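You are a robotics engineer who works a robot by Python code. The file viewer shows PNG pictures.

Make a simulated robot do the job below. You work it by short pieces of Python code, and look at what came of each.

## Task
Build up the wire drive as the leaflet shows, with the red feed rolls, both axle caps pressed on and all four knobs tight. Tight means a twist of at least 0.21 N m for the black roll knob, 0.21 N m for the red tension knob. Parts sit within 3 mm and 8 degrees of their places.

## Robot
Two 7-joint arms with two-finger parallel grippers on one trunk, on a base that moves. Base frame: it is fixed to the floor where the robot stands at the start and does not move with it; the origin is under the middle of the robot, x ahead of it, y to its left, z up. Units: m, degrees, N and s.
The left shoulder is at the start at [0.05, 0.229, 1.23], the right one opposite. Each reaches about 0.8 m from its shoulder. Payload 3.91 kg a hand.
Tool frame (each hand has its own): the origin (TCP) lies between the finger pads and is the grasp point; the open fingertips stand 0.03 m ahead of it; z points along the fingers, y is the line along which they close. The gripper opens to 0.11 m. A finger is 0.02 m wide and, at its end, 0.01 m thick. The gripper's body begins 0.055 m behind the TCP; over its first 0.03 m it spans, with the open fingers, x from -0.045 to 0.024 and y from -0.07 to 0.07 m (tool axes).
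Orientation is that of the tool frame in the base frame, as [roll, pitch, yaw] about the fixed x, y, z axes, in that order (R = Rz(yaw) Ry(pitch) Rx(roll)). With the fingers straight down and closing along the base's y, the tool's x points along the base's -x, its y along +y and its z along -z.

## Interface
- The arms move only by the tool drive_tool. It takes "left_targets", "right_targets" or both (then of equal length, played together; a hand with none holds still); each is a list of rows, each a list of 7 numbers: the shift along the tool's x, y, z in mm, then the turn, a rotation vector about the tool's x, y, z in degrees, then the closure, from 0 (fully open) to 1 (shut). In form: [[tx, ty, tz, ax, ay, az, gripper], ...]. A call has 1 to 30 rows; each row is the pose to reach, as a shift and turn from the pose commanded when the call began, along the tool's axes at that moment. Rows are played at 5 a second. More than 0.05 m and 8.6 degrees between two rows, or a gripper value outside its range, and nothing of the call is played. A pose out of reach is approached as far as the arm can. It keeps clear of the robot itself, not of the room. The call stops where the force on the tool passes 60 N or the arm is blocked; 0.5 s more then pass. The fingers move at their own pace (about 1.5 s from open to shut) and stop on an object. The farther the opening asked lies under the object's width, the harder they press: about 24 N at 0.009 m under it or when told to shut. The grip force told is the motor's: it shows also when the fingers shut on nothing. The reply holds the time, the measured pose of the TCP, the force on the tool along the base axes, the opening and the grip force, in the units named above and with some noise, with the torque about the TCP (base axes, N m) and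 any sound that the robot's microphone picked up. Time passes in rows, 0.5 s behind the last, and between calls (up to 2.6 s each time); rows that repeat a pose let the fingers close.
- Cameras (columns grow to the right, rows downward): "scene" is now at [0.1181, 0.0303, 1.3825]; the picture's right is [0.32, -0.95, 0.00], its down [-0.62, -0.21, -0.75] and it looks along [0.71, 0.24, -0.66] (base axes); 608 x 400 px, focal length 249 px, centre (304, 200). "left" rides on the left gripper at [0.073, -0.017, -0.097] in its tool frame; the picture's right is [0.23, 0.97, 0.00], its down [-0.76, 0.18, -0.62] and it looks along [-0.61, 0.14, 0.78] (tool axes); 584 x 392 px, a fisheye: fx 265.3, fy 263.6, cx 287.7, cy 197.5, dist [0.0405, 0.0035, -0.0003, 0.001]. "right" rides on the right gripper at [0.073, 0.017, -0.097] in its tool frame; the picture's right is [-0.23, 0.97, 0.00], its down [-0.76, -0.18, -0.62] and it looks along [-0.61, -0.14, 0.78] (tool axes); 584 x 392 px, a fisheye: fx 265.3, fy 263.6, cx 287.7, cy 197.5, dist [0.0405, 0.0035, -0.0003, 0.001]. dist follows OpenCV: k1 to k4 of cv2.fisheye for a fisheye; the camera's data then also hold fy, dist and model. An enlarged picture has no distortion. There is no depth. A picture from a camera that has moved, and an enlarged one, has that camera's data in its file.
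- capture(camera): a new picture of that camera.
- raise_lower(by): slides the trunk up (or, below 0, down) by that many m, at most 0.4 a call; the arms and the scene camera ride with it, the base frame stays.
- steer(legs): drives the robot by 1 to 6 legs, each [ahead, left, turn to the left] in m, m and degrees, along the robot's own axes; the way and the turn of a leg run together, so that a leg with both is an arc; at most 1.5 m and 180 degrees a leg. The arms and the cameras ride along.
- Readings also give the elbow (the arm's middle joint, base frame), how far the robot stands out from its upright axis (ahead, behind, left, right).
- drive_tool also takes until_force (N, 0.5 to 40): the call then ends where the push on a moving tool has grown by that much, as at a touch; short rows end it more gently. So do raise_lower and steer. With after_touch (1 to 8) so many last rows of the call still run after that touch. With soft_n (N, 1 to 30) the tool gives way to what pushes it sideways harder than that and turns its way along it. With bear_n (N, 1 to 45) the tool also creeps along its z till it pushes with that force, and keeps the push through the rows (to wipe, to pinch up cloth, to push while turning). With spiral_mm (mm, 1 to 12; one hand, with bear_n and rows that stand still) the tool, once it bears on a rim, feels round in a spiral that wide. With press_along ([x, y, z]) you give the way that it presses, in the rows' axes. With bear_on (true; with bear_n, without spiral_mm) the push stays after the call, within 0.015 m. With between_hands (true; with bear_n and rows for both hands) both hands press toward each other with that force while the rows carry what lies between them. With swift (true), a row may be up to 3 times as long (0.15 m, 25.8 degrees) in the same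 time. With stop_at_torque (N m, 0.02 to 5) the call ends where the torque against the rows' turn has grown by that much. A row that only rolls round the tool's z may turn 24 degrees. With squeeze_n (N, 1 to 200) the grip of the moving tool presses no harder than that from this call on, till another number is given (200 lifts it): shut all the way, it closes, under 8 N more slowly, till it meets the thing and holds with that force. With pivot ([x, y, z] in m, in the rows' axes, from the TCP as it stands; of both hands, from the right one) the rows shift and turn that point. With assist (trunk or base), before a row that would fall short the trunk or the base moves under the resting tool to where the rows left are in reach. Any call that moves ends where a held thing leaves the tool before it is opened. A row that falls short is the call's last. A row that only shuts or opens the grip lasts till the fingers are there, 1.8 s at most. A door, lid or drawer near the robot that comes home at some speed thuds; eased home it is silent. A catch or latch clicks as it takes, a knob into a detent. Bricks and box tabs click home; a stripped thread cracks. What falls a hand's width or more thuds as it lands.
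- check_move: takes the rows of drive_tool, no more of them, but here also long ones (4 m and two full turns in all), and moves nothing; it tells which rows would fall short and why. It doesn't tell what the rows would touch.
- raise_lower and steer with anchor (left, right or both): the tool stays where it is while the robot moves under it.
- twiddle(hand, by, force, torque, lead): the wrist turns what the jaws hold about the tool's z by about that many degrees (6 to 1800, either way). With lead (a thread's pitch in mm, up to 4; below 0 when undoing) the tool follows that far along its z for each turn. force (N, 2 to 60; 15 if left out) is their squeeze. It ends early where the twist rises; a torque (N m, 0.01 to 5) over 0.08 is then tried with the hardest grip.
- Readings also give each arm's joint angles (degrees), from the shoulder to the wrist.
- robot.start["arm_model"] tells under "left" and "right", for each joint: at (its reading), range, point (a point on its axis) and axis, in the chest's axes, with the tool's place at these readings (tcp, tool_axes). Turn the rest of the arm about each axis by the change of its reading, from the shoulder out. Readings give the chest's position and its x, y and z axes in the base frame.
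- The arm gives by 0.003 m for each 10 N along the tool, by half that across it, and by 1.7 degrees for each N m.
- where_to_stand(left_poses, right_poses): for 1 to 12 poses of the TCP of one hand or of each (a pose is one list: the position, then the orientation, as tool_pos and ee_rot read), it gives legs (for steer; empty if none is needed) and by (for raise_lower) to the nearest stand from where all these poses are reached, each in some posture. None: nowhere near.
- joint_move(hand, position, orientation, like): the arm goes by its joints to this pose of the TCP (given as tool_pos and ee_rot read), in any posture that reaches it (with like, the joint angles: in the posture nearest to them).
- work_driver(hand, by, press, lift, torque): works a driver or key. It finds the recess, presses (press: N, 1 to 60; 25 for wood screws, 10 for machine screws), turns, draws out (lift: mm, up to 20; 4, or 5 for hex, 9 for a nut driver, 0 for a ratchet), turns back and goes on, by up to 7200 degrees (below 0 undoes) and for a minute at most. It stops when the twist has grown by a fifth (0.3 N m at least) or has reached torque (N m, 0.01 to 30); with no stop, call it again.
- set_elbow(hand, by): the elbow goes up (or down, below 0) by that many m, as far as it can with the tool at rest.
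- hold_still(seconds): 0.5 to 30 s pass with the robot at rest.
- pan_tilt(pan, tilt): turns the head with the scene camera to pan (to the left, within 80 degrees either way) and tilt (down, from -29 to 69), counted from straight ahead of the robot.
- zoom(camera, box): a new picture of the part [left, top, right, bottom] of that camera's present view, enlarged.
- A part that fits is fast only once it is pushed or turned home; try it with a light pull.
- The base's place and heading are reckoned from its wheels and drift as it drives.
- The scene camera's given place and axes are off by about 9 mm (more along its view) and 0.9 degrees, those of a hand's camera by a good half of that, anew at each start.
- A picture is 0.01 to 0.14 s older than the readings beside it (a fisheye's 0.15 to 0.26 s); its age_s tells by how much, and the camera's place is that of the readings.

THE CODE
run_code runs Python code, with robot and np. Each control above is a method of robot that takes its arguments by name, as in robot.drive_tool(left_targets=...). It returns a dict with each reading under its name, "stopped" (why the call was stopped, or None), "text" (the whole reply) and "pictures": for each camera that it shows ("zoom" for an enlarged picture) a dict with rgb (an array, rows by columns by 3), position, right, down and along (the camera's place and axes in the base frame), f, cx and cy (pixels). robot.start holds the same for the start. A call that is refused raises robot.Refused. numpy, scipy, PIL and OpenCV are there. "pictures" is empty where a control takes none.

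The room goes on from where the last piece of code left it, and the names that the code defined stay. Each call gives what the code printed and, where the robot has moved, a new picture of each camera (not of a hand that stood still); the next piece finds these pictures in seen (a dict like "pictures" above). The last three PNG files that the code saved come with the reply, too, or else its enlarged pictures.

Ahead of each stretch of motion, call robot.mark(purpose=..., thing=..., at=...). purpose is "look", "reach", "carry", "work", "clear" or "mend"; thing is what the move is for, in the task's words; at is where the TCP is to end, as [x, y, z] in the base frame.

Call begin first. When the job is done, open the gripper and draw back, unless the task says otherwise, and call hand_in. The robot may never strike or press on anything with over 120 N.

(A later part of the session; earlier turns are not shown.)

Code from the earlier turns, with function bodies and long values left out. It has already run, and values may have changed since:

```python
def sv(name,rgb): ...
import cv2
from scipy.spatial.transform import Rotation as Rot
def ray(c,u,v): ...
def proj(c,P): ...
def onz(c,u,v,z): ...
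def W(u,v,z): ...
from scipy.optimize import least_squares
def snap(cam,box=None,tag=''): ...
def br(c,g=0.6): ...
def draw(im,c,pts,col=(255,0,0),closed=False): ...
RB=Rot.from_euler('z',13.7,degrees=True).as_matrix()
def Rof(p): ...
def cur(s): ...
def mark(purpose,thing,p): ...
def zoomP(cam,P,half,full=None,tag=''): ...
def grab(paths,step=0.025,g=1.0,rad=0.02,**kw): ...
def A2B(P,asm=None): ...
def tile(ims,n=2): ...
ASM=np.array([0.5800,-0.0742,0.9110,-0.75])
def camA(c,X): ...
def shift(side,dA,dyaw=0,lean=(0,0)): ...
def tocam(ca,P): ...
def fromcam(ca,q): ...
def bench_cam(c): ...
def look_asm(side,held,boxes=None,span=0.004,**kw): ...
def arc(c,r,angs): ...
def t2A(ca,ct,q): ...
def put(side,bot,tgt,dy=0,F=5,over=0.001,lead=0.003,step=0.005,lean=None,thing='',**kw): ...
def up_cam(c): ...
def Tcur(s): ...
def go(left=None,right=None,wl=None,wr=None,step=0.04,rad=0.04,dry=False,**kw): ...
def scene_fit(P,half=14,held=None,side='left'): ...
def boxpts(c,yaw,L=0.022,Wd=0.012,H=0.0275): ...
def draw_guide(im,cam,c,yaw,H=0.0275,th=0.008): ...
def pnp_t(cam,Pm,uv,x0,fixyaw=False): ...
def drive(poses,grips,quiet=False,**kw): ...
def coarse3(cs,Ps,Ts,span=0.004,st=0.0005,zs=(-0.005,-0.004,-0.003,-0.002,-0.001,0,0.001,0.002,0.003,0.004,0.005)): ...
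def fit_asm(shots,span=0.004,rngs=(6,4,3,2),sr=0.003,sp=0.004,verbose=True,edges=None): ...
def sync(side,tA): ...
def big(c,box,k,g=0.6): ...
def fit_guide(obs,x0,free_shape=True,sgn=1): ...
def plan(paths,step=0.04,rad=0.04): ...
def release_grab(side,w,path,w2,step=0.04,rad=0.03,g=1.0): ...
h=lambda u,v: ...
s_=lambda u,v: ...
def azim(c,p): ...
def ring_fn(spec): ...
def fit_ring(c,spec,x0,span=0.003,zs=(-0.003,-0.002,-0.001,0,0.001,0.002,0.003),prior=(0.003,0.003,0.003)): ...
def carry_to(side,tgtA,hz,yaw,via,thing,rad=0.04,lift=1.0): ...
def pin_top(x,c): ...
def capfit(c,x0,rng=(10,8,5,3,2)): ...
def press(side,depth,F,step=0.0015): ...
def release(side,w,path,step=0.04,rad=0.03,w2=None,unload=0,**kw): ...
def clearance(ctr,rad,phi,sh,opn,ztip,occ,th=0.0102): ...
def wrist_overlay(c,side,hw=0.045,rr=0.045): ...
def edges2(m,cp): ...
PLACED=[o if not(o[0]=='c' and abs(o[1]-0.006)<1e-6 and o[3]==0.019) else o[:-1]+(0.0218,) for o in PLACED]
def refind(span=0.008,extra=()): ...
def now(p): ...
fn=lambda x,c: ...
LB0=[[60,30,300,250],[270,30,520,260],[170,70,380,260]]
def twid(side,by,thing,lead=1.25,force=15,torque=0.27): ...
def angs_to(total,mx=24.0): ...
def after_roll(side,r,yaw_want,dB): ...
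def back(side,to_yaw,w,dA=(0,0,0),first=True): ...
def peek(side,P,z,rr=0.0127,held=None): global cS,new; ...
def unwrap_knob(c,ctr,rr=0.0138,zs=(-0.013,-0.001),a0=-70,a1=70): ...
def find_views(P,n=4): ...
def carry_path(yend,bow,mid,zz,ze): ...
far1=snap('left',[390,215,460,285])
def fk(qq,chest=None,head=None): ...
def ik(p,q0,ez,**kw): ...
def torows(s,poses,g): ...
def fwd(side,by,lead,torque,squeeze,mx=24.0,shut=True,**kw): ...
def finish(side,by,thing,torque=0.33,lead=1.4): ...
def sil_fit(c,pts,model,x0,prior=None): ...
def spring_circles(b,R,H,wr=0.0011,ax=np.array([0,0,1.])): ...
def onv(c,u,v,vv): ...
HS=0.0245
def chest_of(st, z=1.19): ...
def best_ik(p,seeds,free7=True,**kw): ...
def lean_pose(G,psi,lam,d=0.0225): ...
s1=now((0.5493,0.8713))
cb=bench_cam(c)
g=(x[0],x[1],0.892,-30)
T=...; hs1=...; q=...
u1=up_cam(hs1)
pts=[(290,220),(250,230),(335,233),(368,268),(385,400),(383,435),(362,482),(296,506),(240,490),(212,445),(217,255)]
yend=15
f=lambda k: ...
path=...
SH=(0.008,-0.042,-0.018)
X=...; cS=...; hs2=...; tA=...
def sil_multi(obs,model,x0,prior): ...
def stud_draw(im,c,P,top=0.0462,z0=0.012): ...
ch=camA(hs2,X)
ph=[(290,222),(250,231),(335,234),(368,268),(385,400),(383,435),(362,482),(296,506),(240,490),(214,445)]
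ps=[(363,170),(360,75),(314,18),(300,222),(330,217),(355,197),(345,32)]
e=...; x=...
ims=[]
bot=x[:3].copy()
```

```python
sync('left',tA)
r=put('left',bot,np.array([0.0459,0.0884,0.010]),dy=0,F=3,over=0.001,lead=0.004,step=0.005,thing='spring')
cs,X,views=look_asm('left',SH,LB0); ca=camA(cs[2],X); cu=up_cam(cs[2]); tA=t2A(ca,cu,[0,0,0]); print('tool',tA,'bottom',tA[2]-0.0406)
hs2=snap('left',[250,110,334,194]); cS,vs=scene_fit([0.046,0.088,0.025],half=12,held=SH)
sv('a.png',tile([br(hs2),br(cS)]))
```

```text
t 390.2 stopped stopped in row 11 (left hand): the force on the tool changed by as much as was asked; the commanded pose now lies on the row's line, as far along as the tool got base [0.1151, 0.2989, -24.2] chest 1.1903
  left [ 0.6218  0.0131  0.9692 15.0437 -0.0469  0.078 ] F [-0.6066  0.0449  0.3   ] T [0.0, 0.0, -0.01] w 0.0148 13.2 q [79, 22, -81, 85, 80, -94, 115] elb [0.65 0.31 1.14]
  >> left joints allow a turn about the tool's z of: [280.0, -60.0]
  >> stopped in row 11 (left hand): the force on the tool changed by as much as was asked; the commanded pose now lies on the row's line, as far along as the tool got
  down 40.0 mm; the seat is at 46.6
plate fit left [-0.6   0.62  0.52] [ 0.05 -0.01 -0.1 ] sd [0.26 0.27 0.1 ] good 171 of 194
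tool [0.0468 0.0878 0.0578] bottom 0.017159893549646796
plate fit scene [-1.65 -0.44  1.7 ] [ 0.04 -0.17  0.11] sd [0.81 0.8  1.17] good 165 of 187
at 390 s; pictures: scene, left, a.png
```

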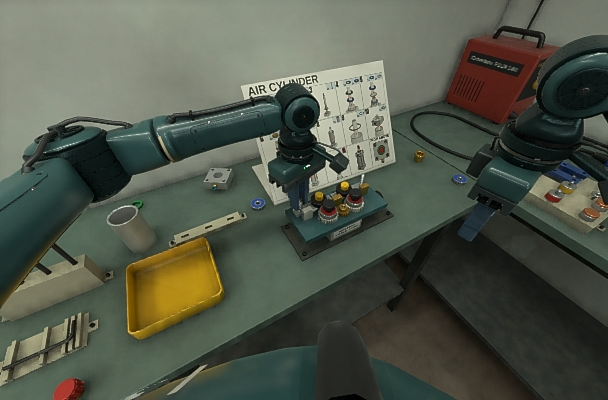

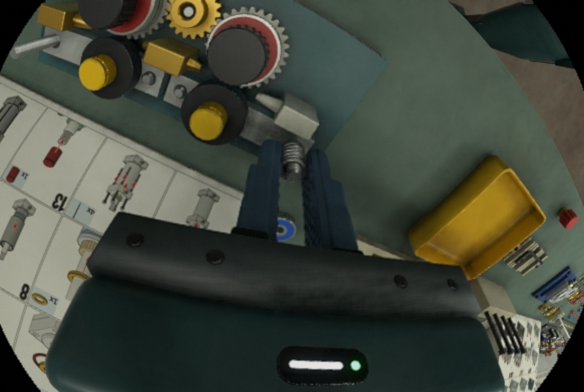

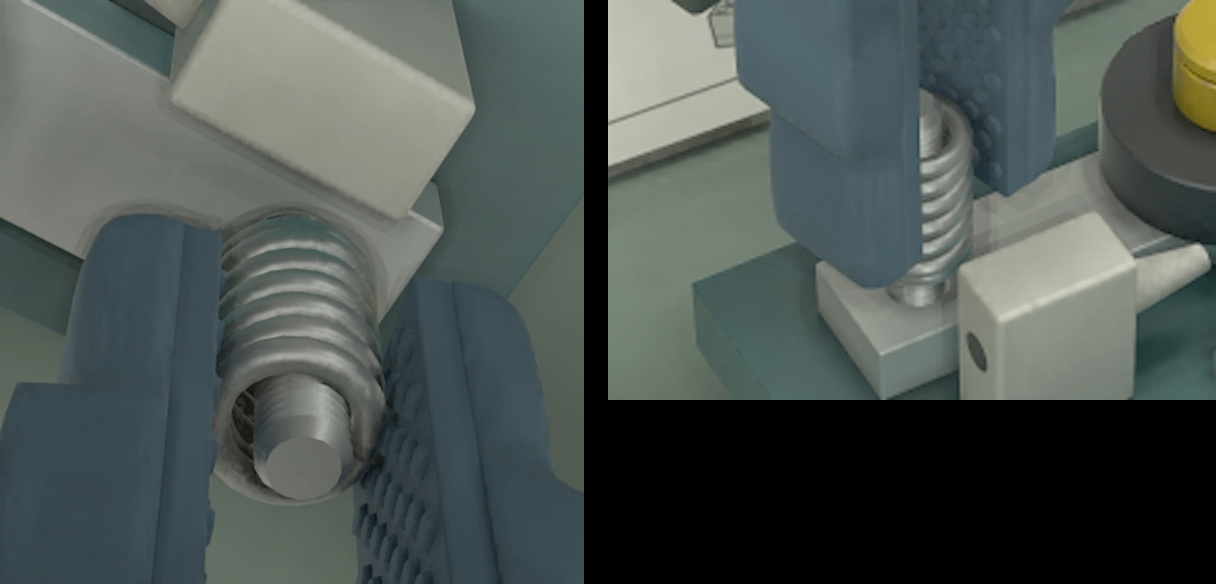

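```python
sync('left',tA)
p=shift('left',[-0.0005,0.0009,-0.002],0,(0,0)); p2=p-np.array([0,0,0.0045,0,0,0])
s2=np.array([0.9365,0.6815]); 
H2=lean_pose([s2[0],s2[1],0.871+0.04],45,35); G2=lean_pose([s2[0],s2[1],0.871],45,35); print(H2)
def L(u,v,z,psi,lam): return (u,v,z,psi,lam*np.cos(np.radians(psi)),lam*np.sin(np.radians(psi)))
path=[(p[0],p[1],1.035,15),L(0.68,0.20,1.065,25,8),L(0.78,0.42,1.08,37,22),L(0.87,0.575,1.065,45,33),L(0.915,0.655,0.975,45,35),tuple(H2)]
if go(left=[tuple(p2)]+path+[tuple(G2)],wl=0.028,dry=True,step=0.048):
    mark("carry","spring",p2); r=drive({'left':np.array([p,(p+p2)/2,p2])},{'left':1.0},until_force=5)
    mark("reach","spring",H2); r=release('left',0.028,path,step=0.048,rad=0.04)
    PLACED.append(('c',0.046,0.088,0.008,0.010,0.0345))
    full=snap('left'); c=zoomP('left',W(s2[0],s2[1],0.862),36,full); cb=bench_cam(c)
    im=br(c,0.6).copy()
    for ctr,rr in spring_circles([s2[0],s2[1],0.85],0.0075,HS)[:2]: draw(im,cb,arc(ctr,rr,range(0,360,6))[0],(0,255,0),True)
    cS,vs=scene_fit([0.046,0.088,0.025],half=10,held=None)
    sv('a.png',tile([im,br(cS)]))
```

```text
[ 0.9274  0.6724  0.9294 45.     24.7487 24.7487]
22 rows: every row is in reach
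t 391.3 stopped None base [0.1151, 0.2989, -24.2] chest 1.1903
  left [ 0.6208  0.0143  0.963  15.0577 -0.0371  0.0418] F [-1.6279  0.4998 -0.7   ] T [-0.04, 0.03, -0.01] w 0.0148 12.3 q [79, 22, -81, 85, 79, -94, 115] elb [0.66 0.31 1.14]
  >> left joints allow a turn about the tool's z of: [280.0, -60.0]
t 396.2 stopped None base [0.1151, 0.2989, -24.2] chest 1.1916
  left [ 0.9287  0.6727  0.9298 44.9671 24.7606 24.7014] F [ 0.3838  0.7299 -0.4   ] T [0.01, 0.02, -0.02] w 0.0278 0.0 q [61, 89, -83, 66, 63, -56, 75] elb [0.57 0.64 1.18]
  >> left joints allow a turn about the tool's z of: [240.0, -90.0]
plate fit scene [-2.85 -0.78  0.89] [ 0.08 -0.35  0.12] sd [0.53 0.45 0.51] good 214 of 241
at 396 s; pictures: scene, left, a.png
```

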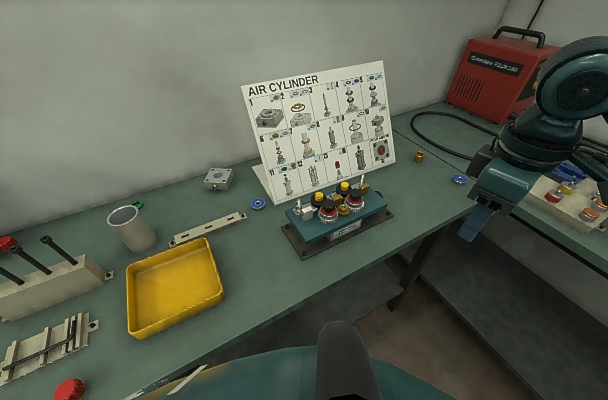

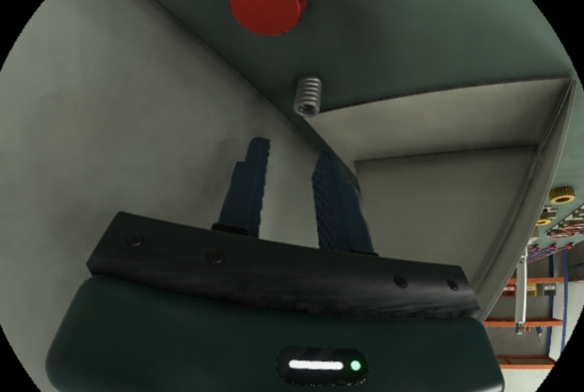

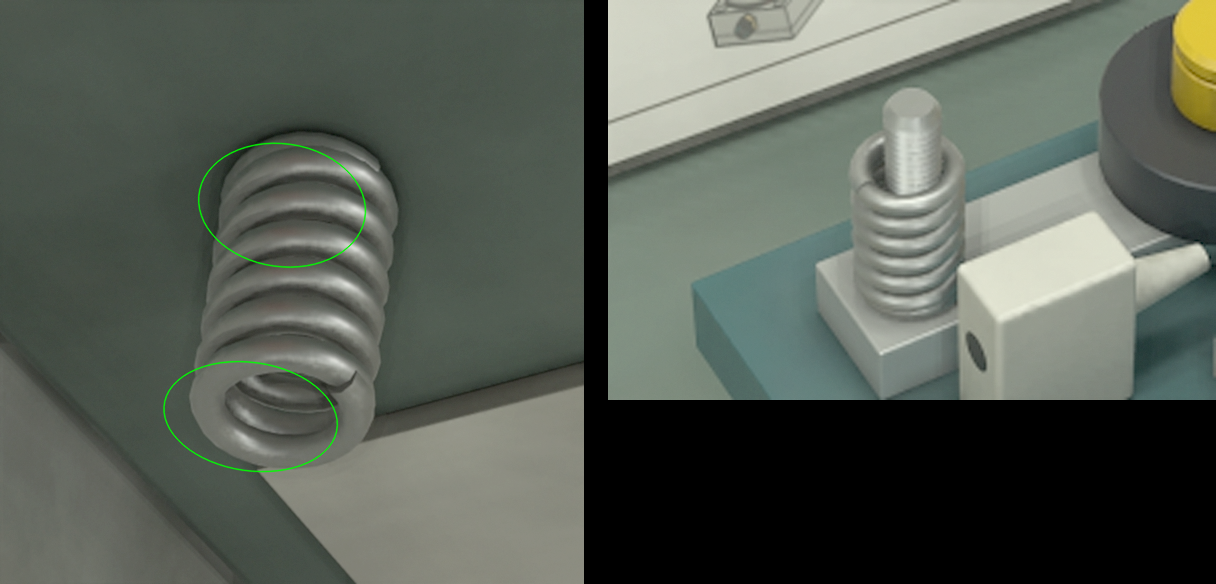

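```python
pts=[(305,131),(262,142),(350,139),(380,162),(398,212),(222,195),(190,405),(205,440),(245,463),(290,468),(335,460),(368,435),(376,405)]
x,e=sil_multi([(cb,pts)],lambda x:spring_circles(x[:3],x[3],x[4],0.0013),[s2[0],s2[1],0.85,0.0077,0.0243],[0.01,0.01,0.001,0.0003,0.0006]); print(x,e)
fb=bench_cam(full)
print('wall line',[onz(fb,u,v,0.85).round(4) for u,v in ((160,6),(215,54),(270,102))],'zoom',onz(cb,5,340,0.85),onz(cb,240,580,0.85))
print('leaflet base edge',onz(cb,584,362,0.853),onz(cb,380,412,0.853))
G2=lean_pose([x[0],x[1],0.871],45,35); print(G2)
Rm=RB.T@Rof(G2)
for nm,P in (('body',[[sx*0.024,sy*0.06,-0.055] for sx in (-1,1) for sy in (-1,1)]),('lug',[[-0.045,sy*0.03,-0.055] for sy in (-1,1)]),('tips',[[sx*0.01,sy*0.0245,0.0305] for sx in (-1,1) for sy in (-1,1)]),('cam',[[0.098,sy*0.03-0.017,-0.088] for sy in (-1,1)])):
    Q=G2[:3]+np.array(P)@Rm.T; print(nm,'max u,v',Q[:,:2].max(0),'min z',Q[:,2].min())
```

```text
[0.9339 0.6822 0.85   0.0079 0.024 ] 0.10177989210326628
wall line [array([0.9709, 0.5867, 0.85  ]), array([0.9726, 0.632 , 0.85  ]), array([0.9723, 0.6886, 0.85  ])] zoom [0.9726 0.6863 0.85  ] [0.9735 0.7344 0.85  ]
leaflet base edge [0.919  0.7096 0.853 ] [0.9403 0.7086 0.853 ]
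[ 0.9247  0.6731  0.8894 45.     24.7487 24.7487]
body max u,v [0.9588 0.7071] min z 0.9207184489599718
lug max u,v [0.9497 0.698 ] min z 0.9602952230681939
tips max u,v [0.9602 0.7085] min z 0.8587110192821776
cam max u,v [0.8655 0.5898] min z 0.9053058101315311
at 396 s; pictures: none, as the robot has not moved
```

```python
mid=G2+np.array([0,0,0.022,0,0,0])
mark("reach","spring",G2); r=grab({'left':[tuple(mid),tuple(G2)]},squeeze_n=14)
hs1=snap('left',[250,110,334,194]); sv('a.png',br(hs1,0.5))
q=cur('left'); psi=-25
Hh=lean_pose(A2B([0.046,-0.088,0.0462+0.009+0.021]),psi,35); print(Hh)
path=[L(q[0],q[1],0.93,45,35),L(0.912,0.652,0.985,45,35),L(0.87,0.575,1.07,42,35),L(0.78,0.40,1.085,25,35),L(0.66,0.10,1.06,-5,35),L(Hh[0],Hh[1],1.04,psi,35),tuple(Hh)]
go(left=path+[tuple(Hh-np.array([0,0,0.046,0,0,0]))],dry=True,step=0.048)
```

```text
t 398.3 stopped None base [0.1151, 0.2989, -24.2] chest 1.1916
  left [ 0.9251  0.6727  0.8891 44.9843 24.7687 24.6934] F [ 0.1257 -0.7511  0.1   ] T [0.03, 0.0, -0.03] w 0.0149 11.8 q [57, 87, -85, 64, 63, -50, 80] elb [0.58 0.64 1.17]
  >> left joints allow a turn about the tool's z of: [250.0, -90.0]
[  0.6053  -0.1565   1.0066 -25.      31.7208 -14.7916]
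26 rows: every row is in reach
at 398 s; pictures: scene, left, a.png
```

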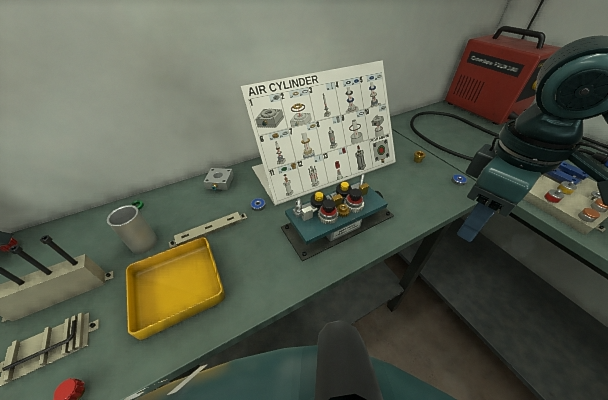

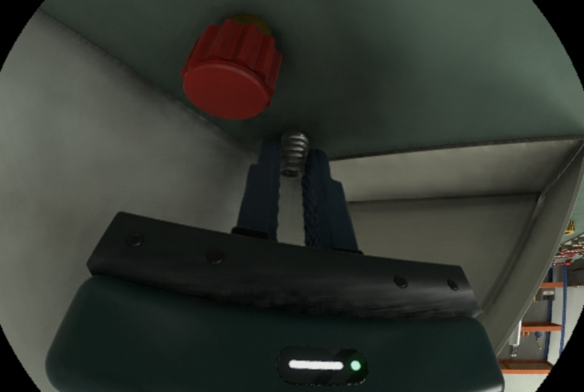

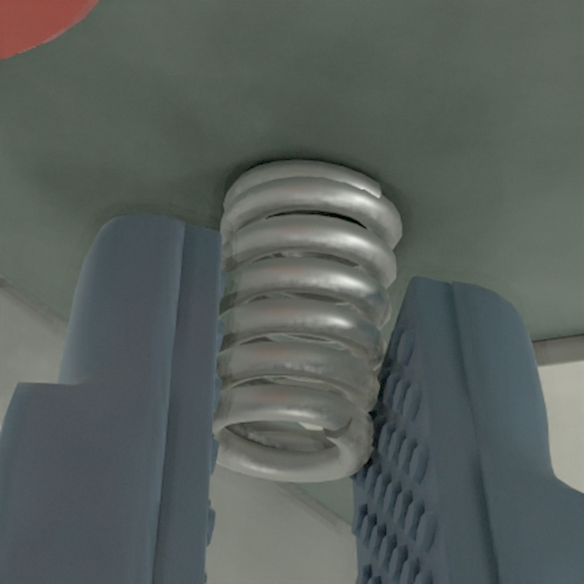

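```python
rkpic=snap('left',[165,0,300,135])
cb1=bench_cam(hs1)
pts=[(300,160),(260,165),(345,167),(380,185),(402,228),(226,195),(214,440),(225,465),(300,481),(350,474),(372,452)]
x,e=sil_multi([(cb1,pts)],lambda x:spring_circles(x[:3],x[3],x[4],0.0013),[0.9339,0.6822,0.85,0.0079,0.024],[0.001,0.001,0.001,0.0002,0.0004]); print(x,e)
bt=fromcam(up_cam(hs1),tocam(cb1,x[:3])); axt=fromcam(up_cam(hs1),tocam(cb1,x[:3]+[0,0,1.]))-bt; print('in tool',bt,axt)
mark("carry","spring",Hh); r=go(left=path,step=0.048)
hs2=snap('left',[250,95,334,179]); full=snap('scene'); zs=zoomP('scene',W(*A2B([0.046,-0.088,0.05])),12,full)
sv('a.png',tile([br(hs2),br(zs),br(rkpic)]))
```

```text
[0.9356 0.6826 0.8513 0.0078 0.0236] 0.16805400599841286
in tool [ 0.0099  0.0002 -0.0393] [-0.5721  0.0029  0.8201]
t 403.8 stopped None base [0.1151, 0.2989, -24.2] chest 1.1916
  left [  0.6053  -0.1562   1.0066 -25.033   31.7936 -14.872 ] F [-0.9454 -0.0783  0.1   ] T [0.01, 0.01, -0.02] w 0.0149 12.1 q [78, -7, -78, 63, 38, -90, 78] elb [0.57 0.18 1.13]
  >> left joints allow a turn about the tool's z of: [260.0, -120.0]
at 404 s; pictures: scene, left, a.png
```

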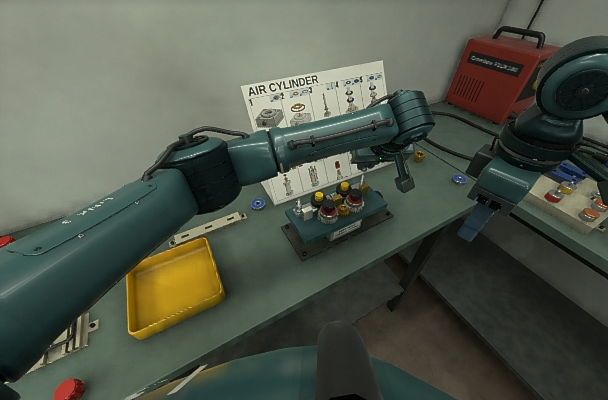

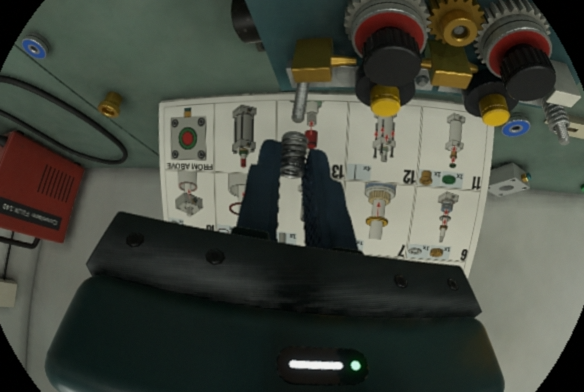

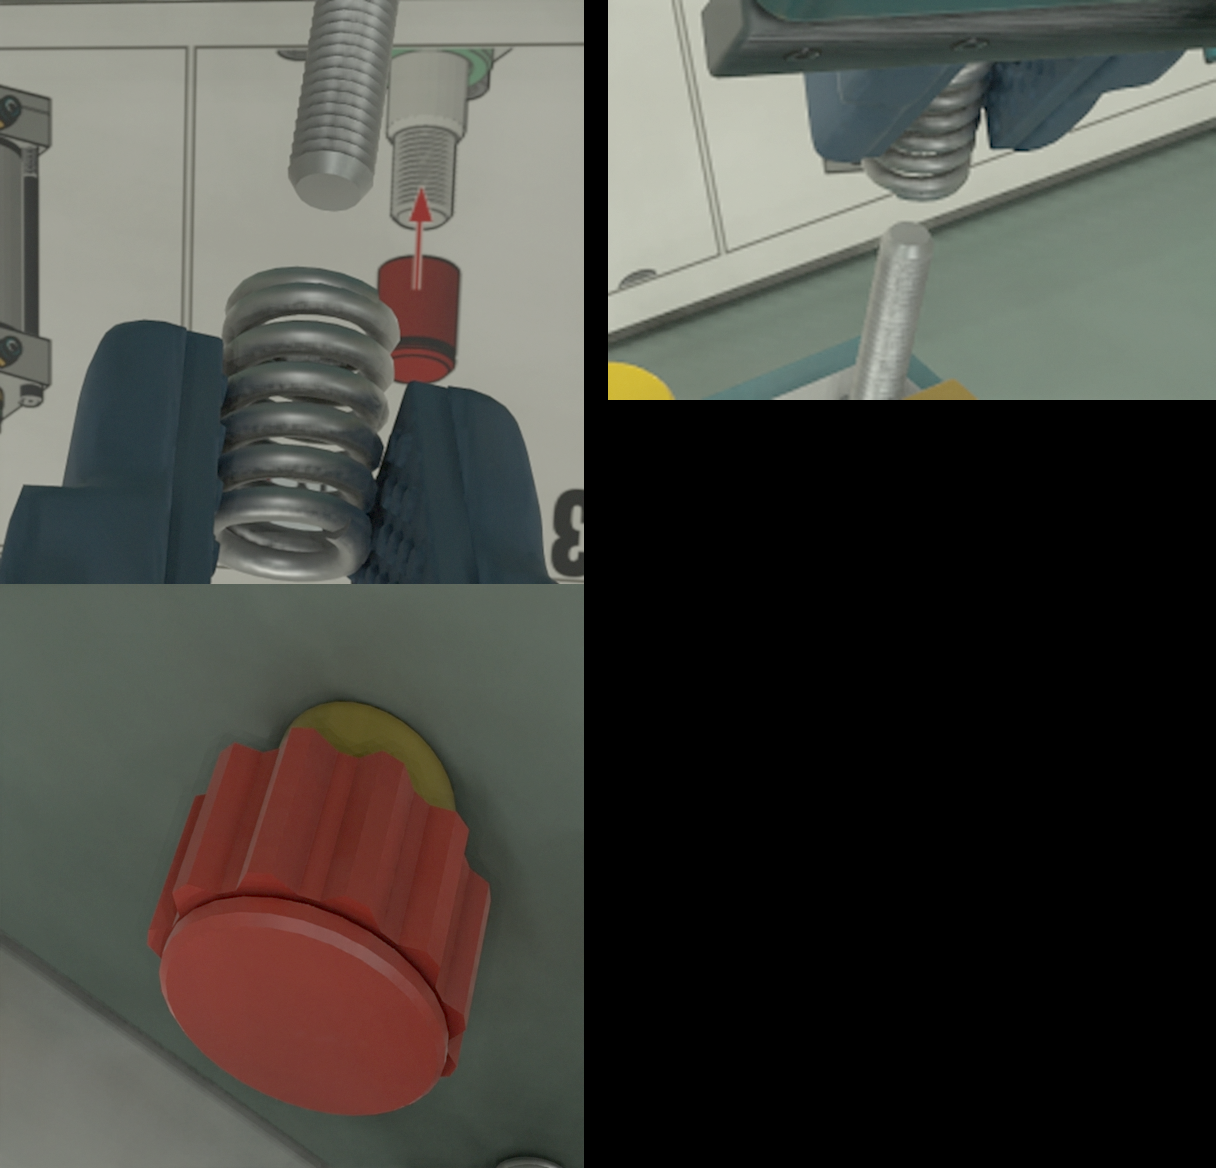

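```python
cs,X,views=look_asm('left',None,[[225,0,415,150],[395,0,584,170],[250,40,370,160]]); ca=camA(cs[2],X); cu=up_cam(cs[2]); tA=t2A(ca,cu,[0,0,0]); print('tool',tA, 'spring bottom',t2A(ca,cu,bt))
cS,vs=scene_fit([0.046,-0.088,0.05],half=12,held=None)
ch=camA(hs2,X)
ph=[(300,267),(262,271),(345,273),(380,292),(399,330),(227,300),(215,530),(228,560),(300,580),(345,574),(368,550)]
ps=[(862-608,165),(880-608,187),(920-608,199),(955-608,192),(969-608,175),(987-608,95),(978-608,140)]
x,e=sil_multi([(ch,ph),(cS,ps)],lambda x:spring_circles(x[:3],x[3],x[4],0.0013),[*t2A(ca,cu,bt),0.0078,0.024],[0.003,0.003,0.003,0.0003,0.0005]); print(x,e,'in tool',fromcam(up_cam(hs2),tocam(ch,x[:3])))
ims=[]
for c in (ch,cS):
    im=br(c).copy(); stud_draw(im,c,(0.046,-0.088))
    for ctr,rr in spring_circles(x[:3],x[3],x[4],0.0013)[:2]: draw(im,c,arc(ctr,rr,range(0,360,6))[0],(0,255,0),True)
    ims.append(im)
sv('a.png',tile(ims+[views[0],views[1]])); bot=x[:3].copy()
```

```text
plate fit left [-0.46  0.21  0.86] [ 0.18 -0.02  0.14] sd [0.09 0.11 0.11] good 217 of 252
tool [ 0.0338 -0.0818  0.0954] spring bottom [ 0.0472 -0.0879  0.0576]
plate fit scene [-2.4  -0.31 -0.18] [-0.05 -0.34  0.13] sd [0.53 0.6  0.85] good 198 of 217
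[ 0.0473 -0.0879  0.0573  0.0078  0.0235] 0.22332264324228426 in tool [ 0.0099  0.0002 -0.0396]
at 404 s; pictures: a.png
```

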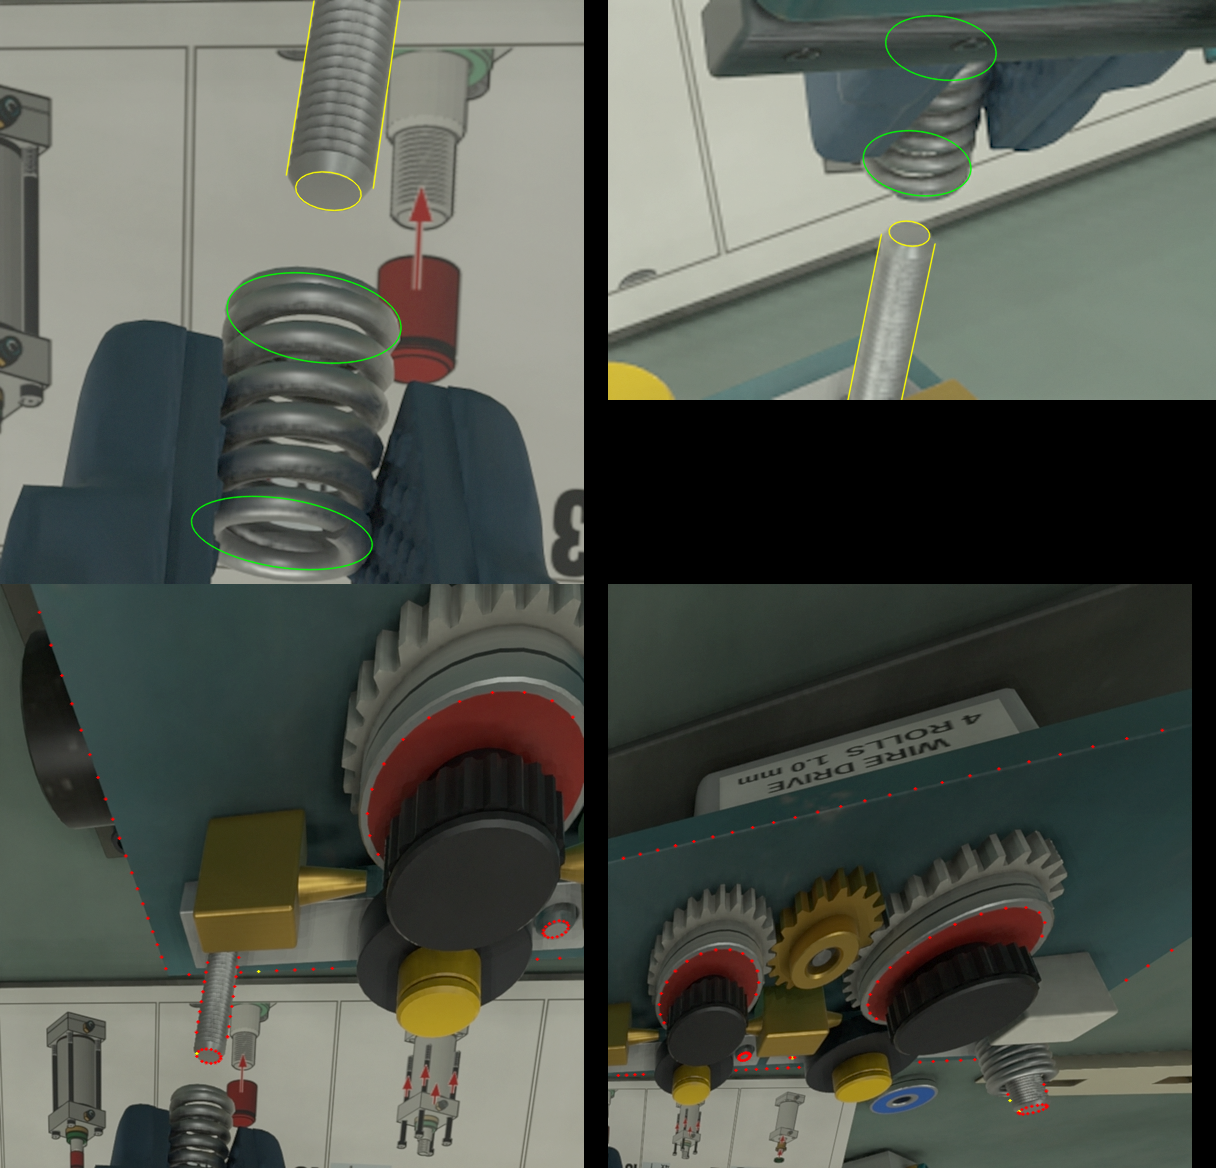

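```python
sync('left',tA)
def hand_points(w):
    P=[]
    for sg in (-1,1):
        for xx in np.linspace(-0.01,0.01,9):
            for zz in np.linspace(0.0305,-0.05,30):
                th=0.0102 if zz>0.0145 else 0.0145
                for yy in np.linspace(w/2,w/2+th,4): P.append([xx,sg*yy,zz])
    for xx in np.linspace(-0.045,0.024,10):
        for yy in np.linspace(-0.06,0.06,15): P.append([xx,yy,-0.055])
    for xx in np.linspace(0.03,0.10,8):
        for yy in np.linspace(-0.05,0.02,8): P.append([xx,yy,-0.086])
    return np.array(P)
def clear3(tAx,R,w,skip=()):
    Q=tAx+hand_points(w)@R.T; out=[]
    for o in PLACED:
        if o in skip: continue
        d=Q[:,:2]-np.array(o[1:3]); dz=np.maximum(np.maximum(Q[:,2]-o[-1],o[-2]-Q[:,2]),0)
        dh=np.maximum(np.linalg.norm(d,axis=1)-o[3],0) if o[0]=='c' else np.linalg.norm(np.maximum(np.abs(d)-np.array(o[4:6]),0),axis=1)
        out.append((round(float(np.hypot(dh,dz).min())*1000,1),o))
    return sorted(out,key=lambda a:a[0])[:2]
RA=Rot.from_euler('z',-ASM[3],degrees=True).as_matrix()@RB.T@Rof(cur('left'))
for zb in (0.010,0.013):
    tt=tA+np.array([-0.0012,0.0001,zb-bot[2]]); print(zb,clear3(tt,RA,0.015),clear3(tt,RA,0.025))
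```

```text
0.01 [(0.8, ('b', 0.026, -0.078, 0, 0.006, 0.011, 0, 0.0275)), (7.3, ('b', 0.046, -0.0507, 0, 0.01, 0.0485, 0, 0.01))] [(4.8, ('b', 0.026, -0.078, 0, 0.006, 0.011, 0, 0.0275)), (7.3, ('b', 0.046, -0.0507, 0, 0.01, 0.0485, 0, 0.01))]
0.013 [(2.1, ('b', 0.026, -0.078, 0, 0.006, 0.011, 0, 0.0275)), (10.3, ('b', 0.046, -0.0507, 0, 0.01, 0.0485, 0, 0.01))] [(5.7, ('b', 0.026, -0.078, 0, 0.006, 0.011, 0, 0.0275)), (9.0, ('c', 0.046, -0.036, 0.019, 0.01, 0.022))]
at 404 s; pictures: none, as the robot has not moved
```

```python
r=put('left',bot,np.array([0.0463,-0.0877,0.0135]),dy=0,F=4,over=0.0,lead=0.004,step=0.005,thing='spring')
cs,X,views=look_asm('left',None,[[225,40,415,200],[395,30,584,230],[250,80,370,200]],span=0.005); ca=camA(cs[2],X); cu=up_cam(cs[2]); tA=t2A(ca,cu,[0,0,0]); print('tool',tA, 'spring bottom',t2A(ca,cu,bt))
hs2=snap('left',[250,110,334,194]); full=snap('scene'); zs=zoomP('scene',W(*A2B([0.046,-0.088,0.03])),12,full)
sv('a.png',tile([br(hs2),br(zs)]))
```

```text
t 406.2 stopped None base [0.1151, 0.2989, -24.2] chest 1.1916
  left [  0.6037  -0.1555   0.9629 -25.0327  31.8548 -14.9183] F [-0.1895 -0.7772 -0.7   ] T [-0.02, 0.01, 0.01] w 0.0149 12.0 q [74, -7, -80, 61, 35, -86, 80] elb [0.56 0.18 1.11]
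  >> left joints allow a turn about the tool's z of: [260.0, -110.0]
  down 44.4 mm; the seat is at 43.8
plate fit left [-0.3  -1.4   0.62] [0.28 0.13 0.15] sd [0.08 0.1  0.16] good 146 of 171
tool [ 0.0323 -0.0827  0.0511] spring bottom [ 0.0455 -0.0887  0.0133]
at 406 s; pictures: scene, left, a.png
```

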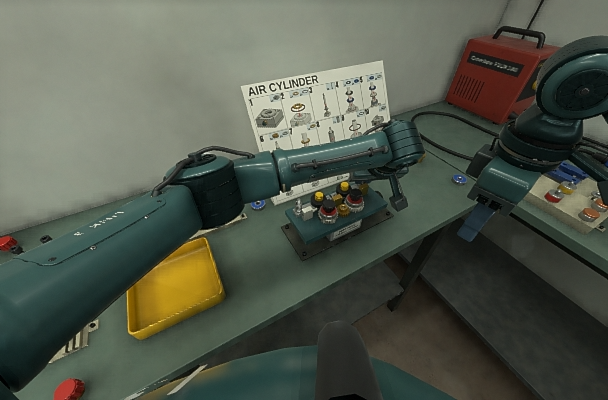

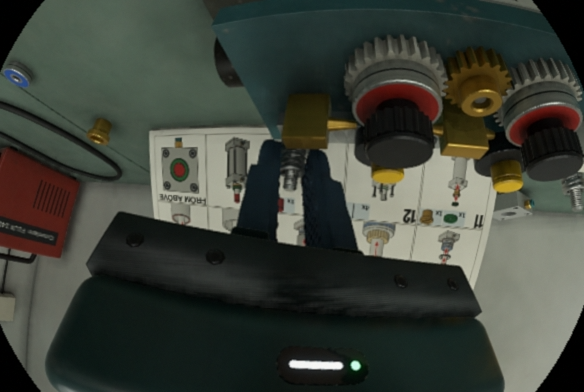

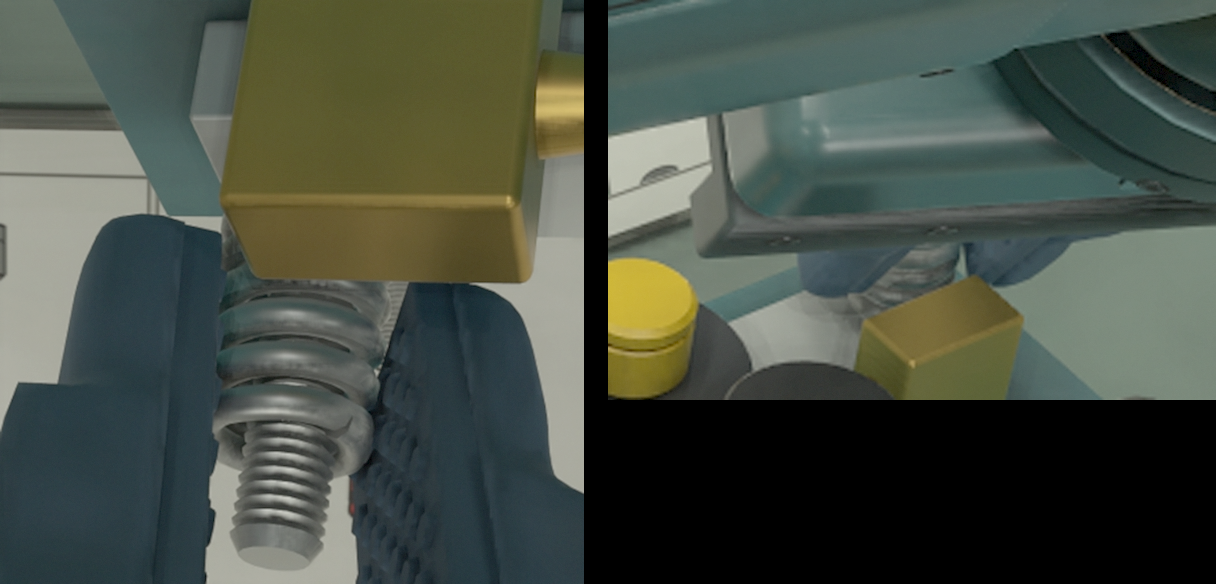

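```python
sync('left',tA)
def rk_circles(b,Rf=0.015,z0=0.0105,z1=0.0285,H=0.030,rt=0.0135,rb=0.009):
    b=np.array(b); Z=np.array([0,0,1.]); return [(b,rb),(b+Z*0.002,rb),(b+Z*z0,Rf),(b+Z*z1,Rf),(b+Z*(H-0.0008),rt),(b+Z*H,rt-0.0008)]
c1=bench_cam(rkpic); c2=bench_cam(far1)
def circ_fit(c,pts,z):
    Q=np.array([onz(c,u,v,z) for u,v in pts]); s=least_squares(lambda x:np.linalg.norm(Q[:,:2]-x[:2],axis=1)-x[2],[*Q.mean(0)[:2],0.012]); return s.x,np.abs(s.fun).mean()
top=[(164,395),(190,340),(255,328),(340,346),(415,400),(444,460),(420,512),(360,528),(280,514),(200,462)]
print('boss',circ_fit(c1,[(287,155),(305,128),(345,117),(390,127),(425,155),(447,190),(455,222)],0.8505))
for H in (0.028,0.030,0.032,0.034): print(H,circ_fit(c1,top,0.85+H))
print('far1 top',circ_fit(c2,[(135,275),(150,250),(195,236),(232,243),(240,260),(225,283),(180,298),(145,292)],0.88),'boss',circ_fit(c2,[(112,195),(120,175),(145,164),(170,166),(183,180)],0.8505))
```

```text
boss (array([0.9107, 0.6109, 0.0091]), np.float64(5.223415008226007e-05))
0.028 (array([0.914 , 0.613 , 0.0141]), np.float64(0.0001770953176446802))
0.03 (array([0.9116, 0.6115, 0.0135]), np.float64(0.00017026811342529276))
0.032 (array([0.9093, 0.6099, 0.013 ]), np.float64(0.00016344090920852855))
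0.034 (array([0.9069, 0.6084, 0.0125]), np.float64(0.00015661370499122206))
far1 top (array([0.9104, 0.6112, 0.0138]), np.float64(0.000299628322783936)) boss (array([0.9102, 0.6111, 0.0098]), np.float64(0.00023950877712533187))
at 406 s; pictures: none, as the robot has not moved
```

```python
rk=np.array([0.9107,0.6109]); q=cur('left')
path=[L(q[0],q[1],1.025,-25,35),L(0.66,0.08,1.065,-15,24),L(0.78,0.40,1.08,-3,8),(0.875,0.565,1.06,0),(0.905,0.605,0.985,0),(rk[0],rk[1],0.932,0)]
if go(left=path+[(rk[0],rk[1],0.895,0)],wl=0.048,dry=True,step=0.048):
    mark("reach","red tension knob",path[-1]); r=release('left',0.025,path,step=0.048,rad=0.04,w2=0.048)
    PLACED.append(('c',0.046,-0.088,0.008,0.010,0.0345))
    full=snap('left'); c=zoomP('left',W(rk[0],rk[1],0.87),42,full); cb=bench_cam(c)
    im=br(c,0.6).copy(); draw(im,cb,arc([rk[0],rk[1],0.8807],0.0133,range(0,360,6))[0],(0,255,0),True)
    cS,vs=scene_fit([0.046,-0.088,0.025],half=10,held=None)
    sv('a.png',tile([im,br(cS)]))
```

```text
24 rows: every row is in reach
t 411.8 stopped None base [0.1151, 0.2989, -24.2] chest 1.1925
  left [ 0.9109  0.611   0.9321 -0.075   0.05   -0.0002] F [-0.4597 -0.1967 -0.1   ] T [-0.02, -0.03, 0.05] w 0.0478 0.0 q [66, 78, -73, 42, 91, -82, 1] elb [0.61 0.6  1.16]
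  >> left joints allow a turn about the tool's z of: [170.0, -170.0]
plate fit scene [-2.9  -0.58  0.04] [-0.02 -0.36  0.17] sd [0.51 0.54 0.72] good 206 of 221
at 412 s; pictures: scene, left, a.png
```

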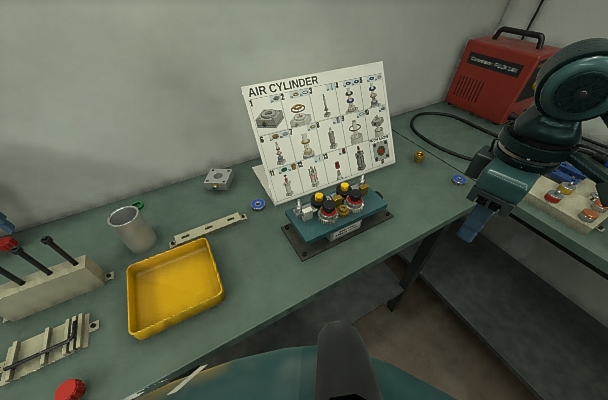

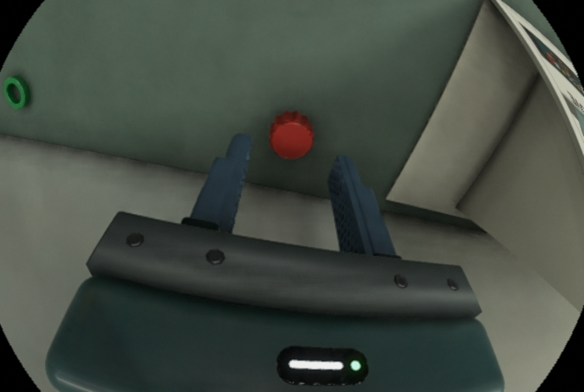

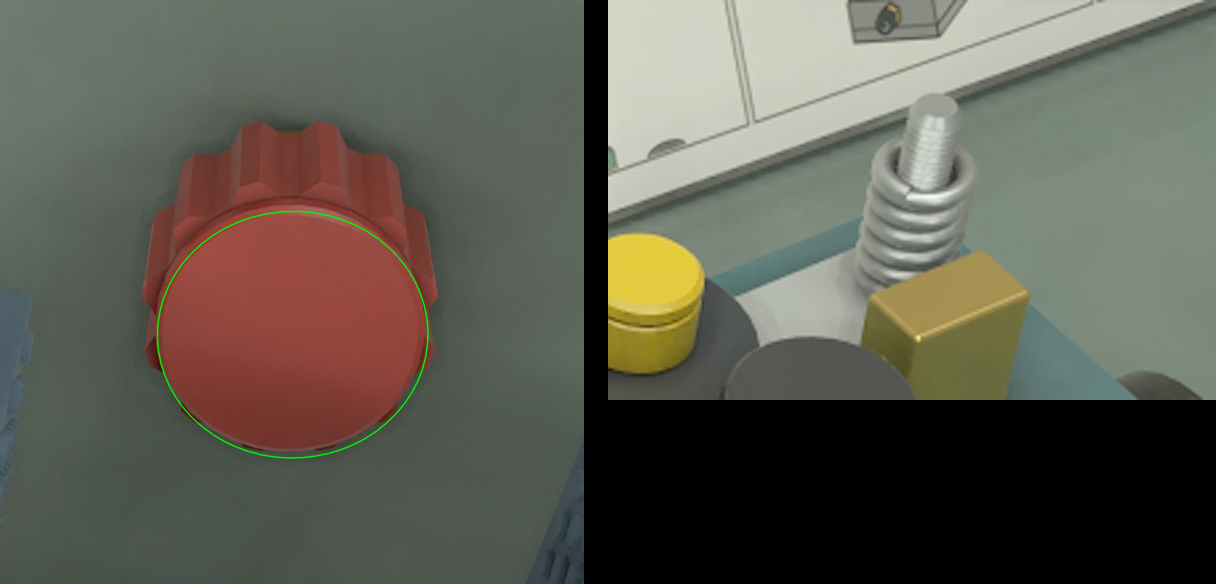

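```python
for z in (0.878,0.880,0.882): print(z,circ_fit(cb,[(292,216),(292,448),(162,333),(421,333)],z))
x,_=circ_fit(cb,[(292,216),(292,448),(162,333),(421,333)],0.880)
g=(x[0],x[1],0.896,0)
mark("reach","red tension knob",g); r=grab({'left':[(g[0],g[1],0.912,0),g]},squeeze_n=200)
hk1=snap('left',[245,115,339,209])
w=float(r['left_grip_width']); RH=(0.015,-0.046,-0.016)
if 0.025<w<0.033:
    q=cur('left'); T=A2B([0.046,0.088,0.0462+0.008+0.046]); yend=54
    path=[(q[0],q[1],0.94,0),(0.90,0.60,1.0,3),(0.872,0.56,1.075,10),(0.78,0.40,1.09,25),(0.68,0.18,1.065,43),(T[0],T[1],1.045,yend),(*T,yend)]
    if go(left=path+[(T[0],T[1],T[2]-0.025,yend)],dry=True,step=0.048):
        mark("carry","red tension knob",path[-1]); r=go(left=path,step=0.048)
        cs,X,views=look_asm('left',RH,[[90,0,310,150],[200,0,400,170],[170,60,380,260]]); ca=camA(cs[2],X); cu=up_cam(cs[2]); tA=t2A(ca,cu,[0,0,0]); print('tool',tA)
        hk2=snap('left',[245,100,339,194]); cS,vs=scene_fit([0.046,0.088,0.055],half=13,held=RH)
        sv('a.png',tile([br(hk1),br(hk2),br(cS),views[1]]))
```

```text
0.878 (array([0.9117, 0.6111, 0.0128]), np.float64(0.00011702947570968241))
0.88 (array([0.9108, 0.6108, 0.0127]), np.float64(0.0001155336711090517))
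0.882 (array([0.9098, 0.6106, 0.0125]), np.float64(0.0001140378665081365))
t 413.8 stopped None base [0.1151, 0.2989, -24.2] chest 1.1925
  left [ 0.9105  0.611   0.8959 -0.075   0.05   -0.0002] F [-0.3698  1.0165  0.6   ] T [-0.02, -0.03, -0.01] w 0.0276 24.0 q [61, 75, -73, 38, 94, -77, 0] elb [0.62 0.59 1.15]
  >> left joints allow a turn about the tool's z of: [170.0, -170.0]
21 rows: every row is in reach
t 418.3 stopped None base [0.1151, 0.2989, -24.2] chest 1.1907
  left [ 0.6209  0.0137  1.0124 54.075   0.0203 -0.0146] F [-0.6279 -0.4645 -0.4   ] T [0.02, 0.06, -0.02] w 0.0276 23.6 q [85, 22, -80, 85, 84, -97, 155] elb [0.66 0.31 1.17]
  >> left joints allow a turn about the tool's z of: [320.0, -20.0]
plate fit left [1.46 0.16 1.68] [-0.27  0.11  0.01] sd [0.41 0.47 0.2 ] good 183 of 202
tool [0.0476 0.0874 0.1017]
plate fit scene [-2.87 -0.74  1.08] [ 0.09 -0.34  0.11] sd [0.66 0.86 1.2 ] good 164 of 180
at 418 s; pictures: scene, left, a.png
```

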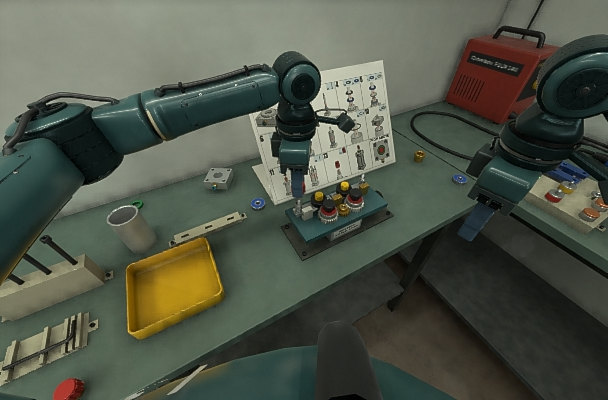

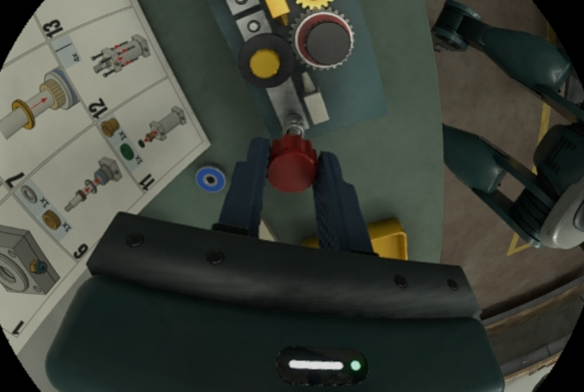

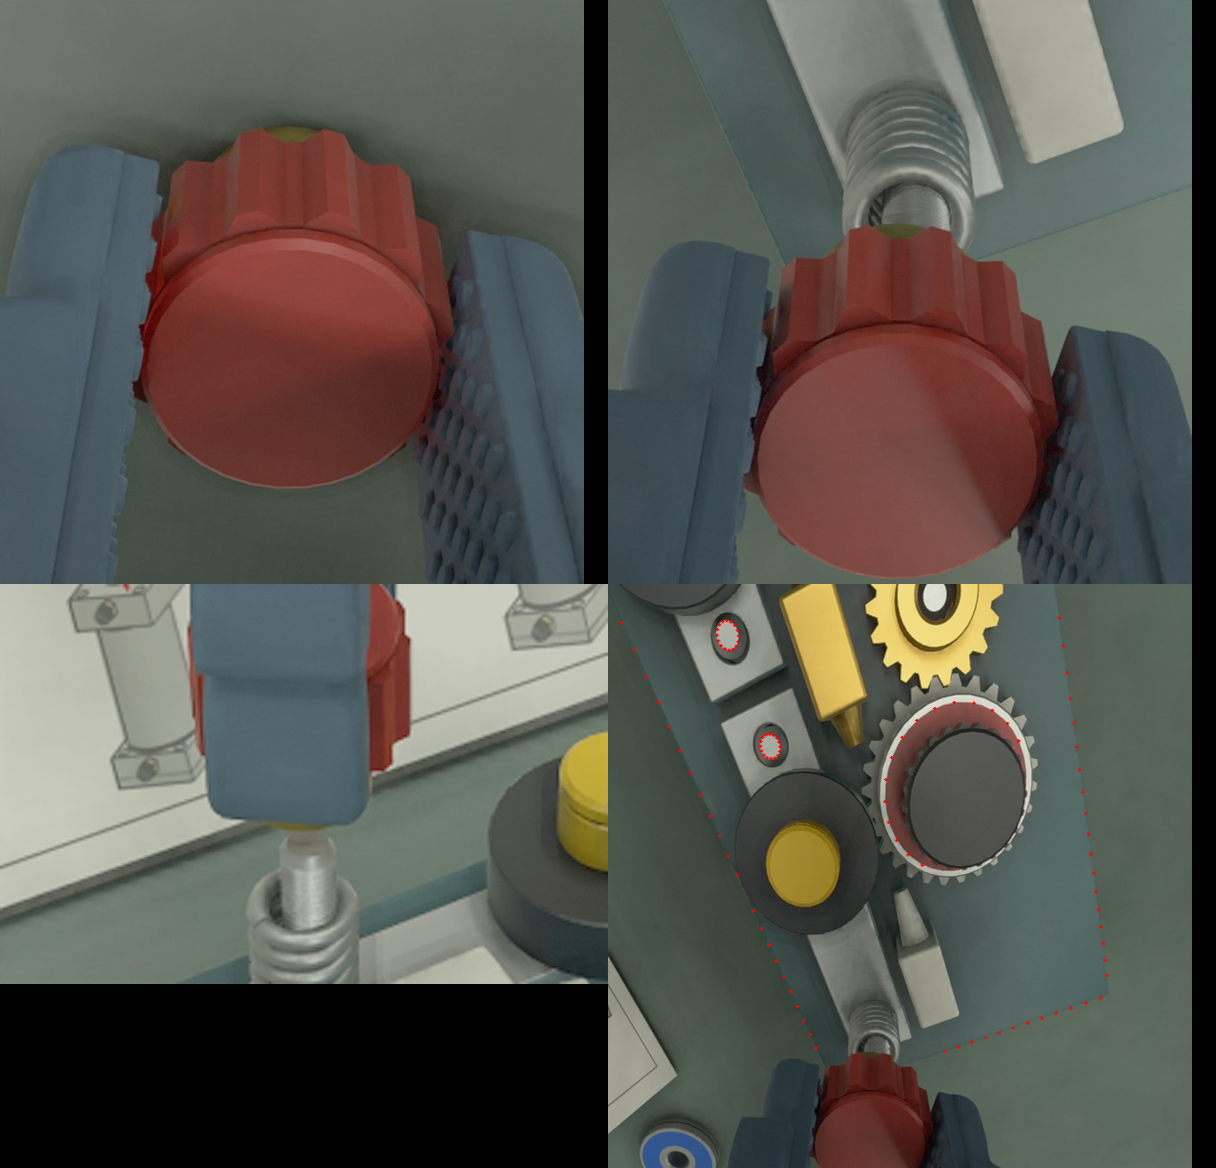

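```python
ch=camA(hk2,X)
def lateral(c,P):
    d=np.array(P)[:2]-c['position'][:2]; d/=np.linalg.norm(d); return np.array([d[1],-d[0]])   # to the right, seen from the camera
def lat_of(c,pix,P):
    """signed sideways offset (to the right) of the vertical plane through these pixels from the vertical line at P"""
    out=[]
    for u,v in pix:
        o,d=ray(c,u,v); n=np.array([d[1],-d[0]])/np.hypot(*d[:2]); out.append(-(np.array(P)[:2]-o[:2])@n)
    return np.array(out)
P=(0.046,0.088)
sv('a.png',tile([big(hk2,(220,140,400,280),4),big(cS,(170,0,430,380),3)]))
print('scene knob',lat_of(cS,[(190,80),(411,100)],P),'stud',lat_of(cS,[(280,290),(336,290)],P),lateral(cS,P))
top=[(292,343),(292,574),(151,455),(429,455)]
for z in (0.084,0.086,0.088): print(z,circ_fit(ch,top,z))
print('hand stud',lat_of(ch,[(275,215),(343,215)],P),lateral(ch,P))
```

```text
scene knob [-0.015   0.0146] stud [-0.004  0.004] [-0.4581 -0.8889]
0.084 (array([0.0484, 0.0889, 0.0128]), np.float64(6.561179644531435e-05))
0.086 (array([0.0479, 0.0877, 0.0126]), np.float64(6.452501821755134e-05))
0.088 (array([0.0475, 0.0865, 0.0124]), np.float64(6.343823998964044e-05))
hand stud [ 0.0036 -0.0044] [ 0.9456 -0.3254]
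at 418 s; pictures: a.png
```

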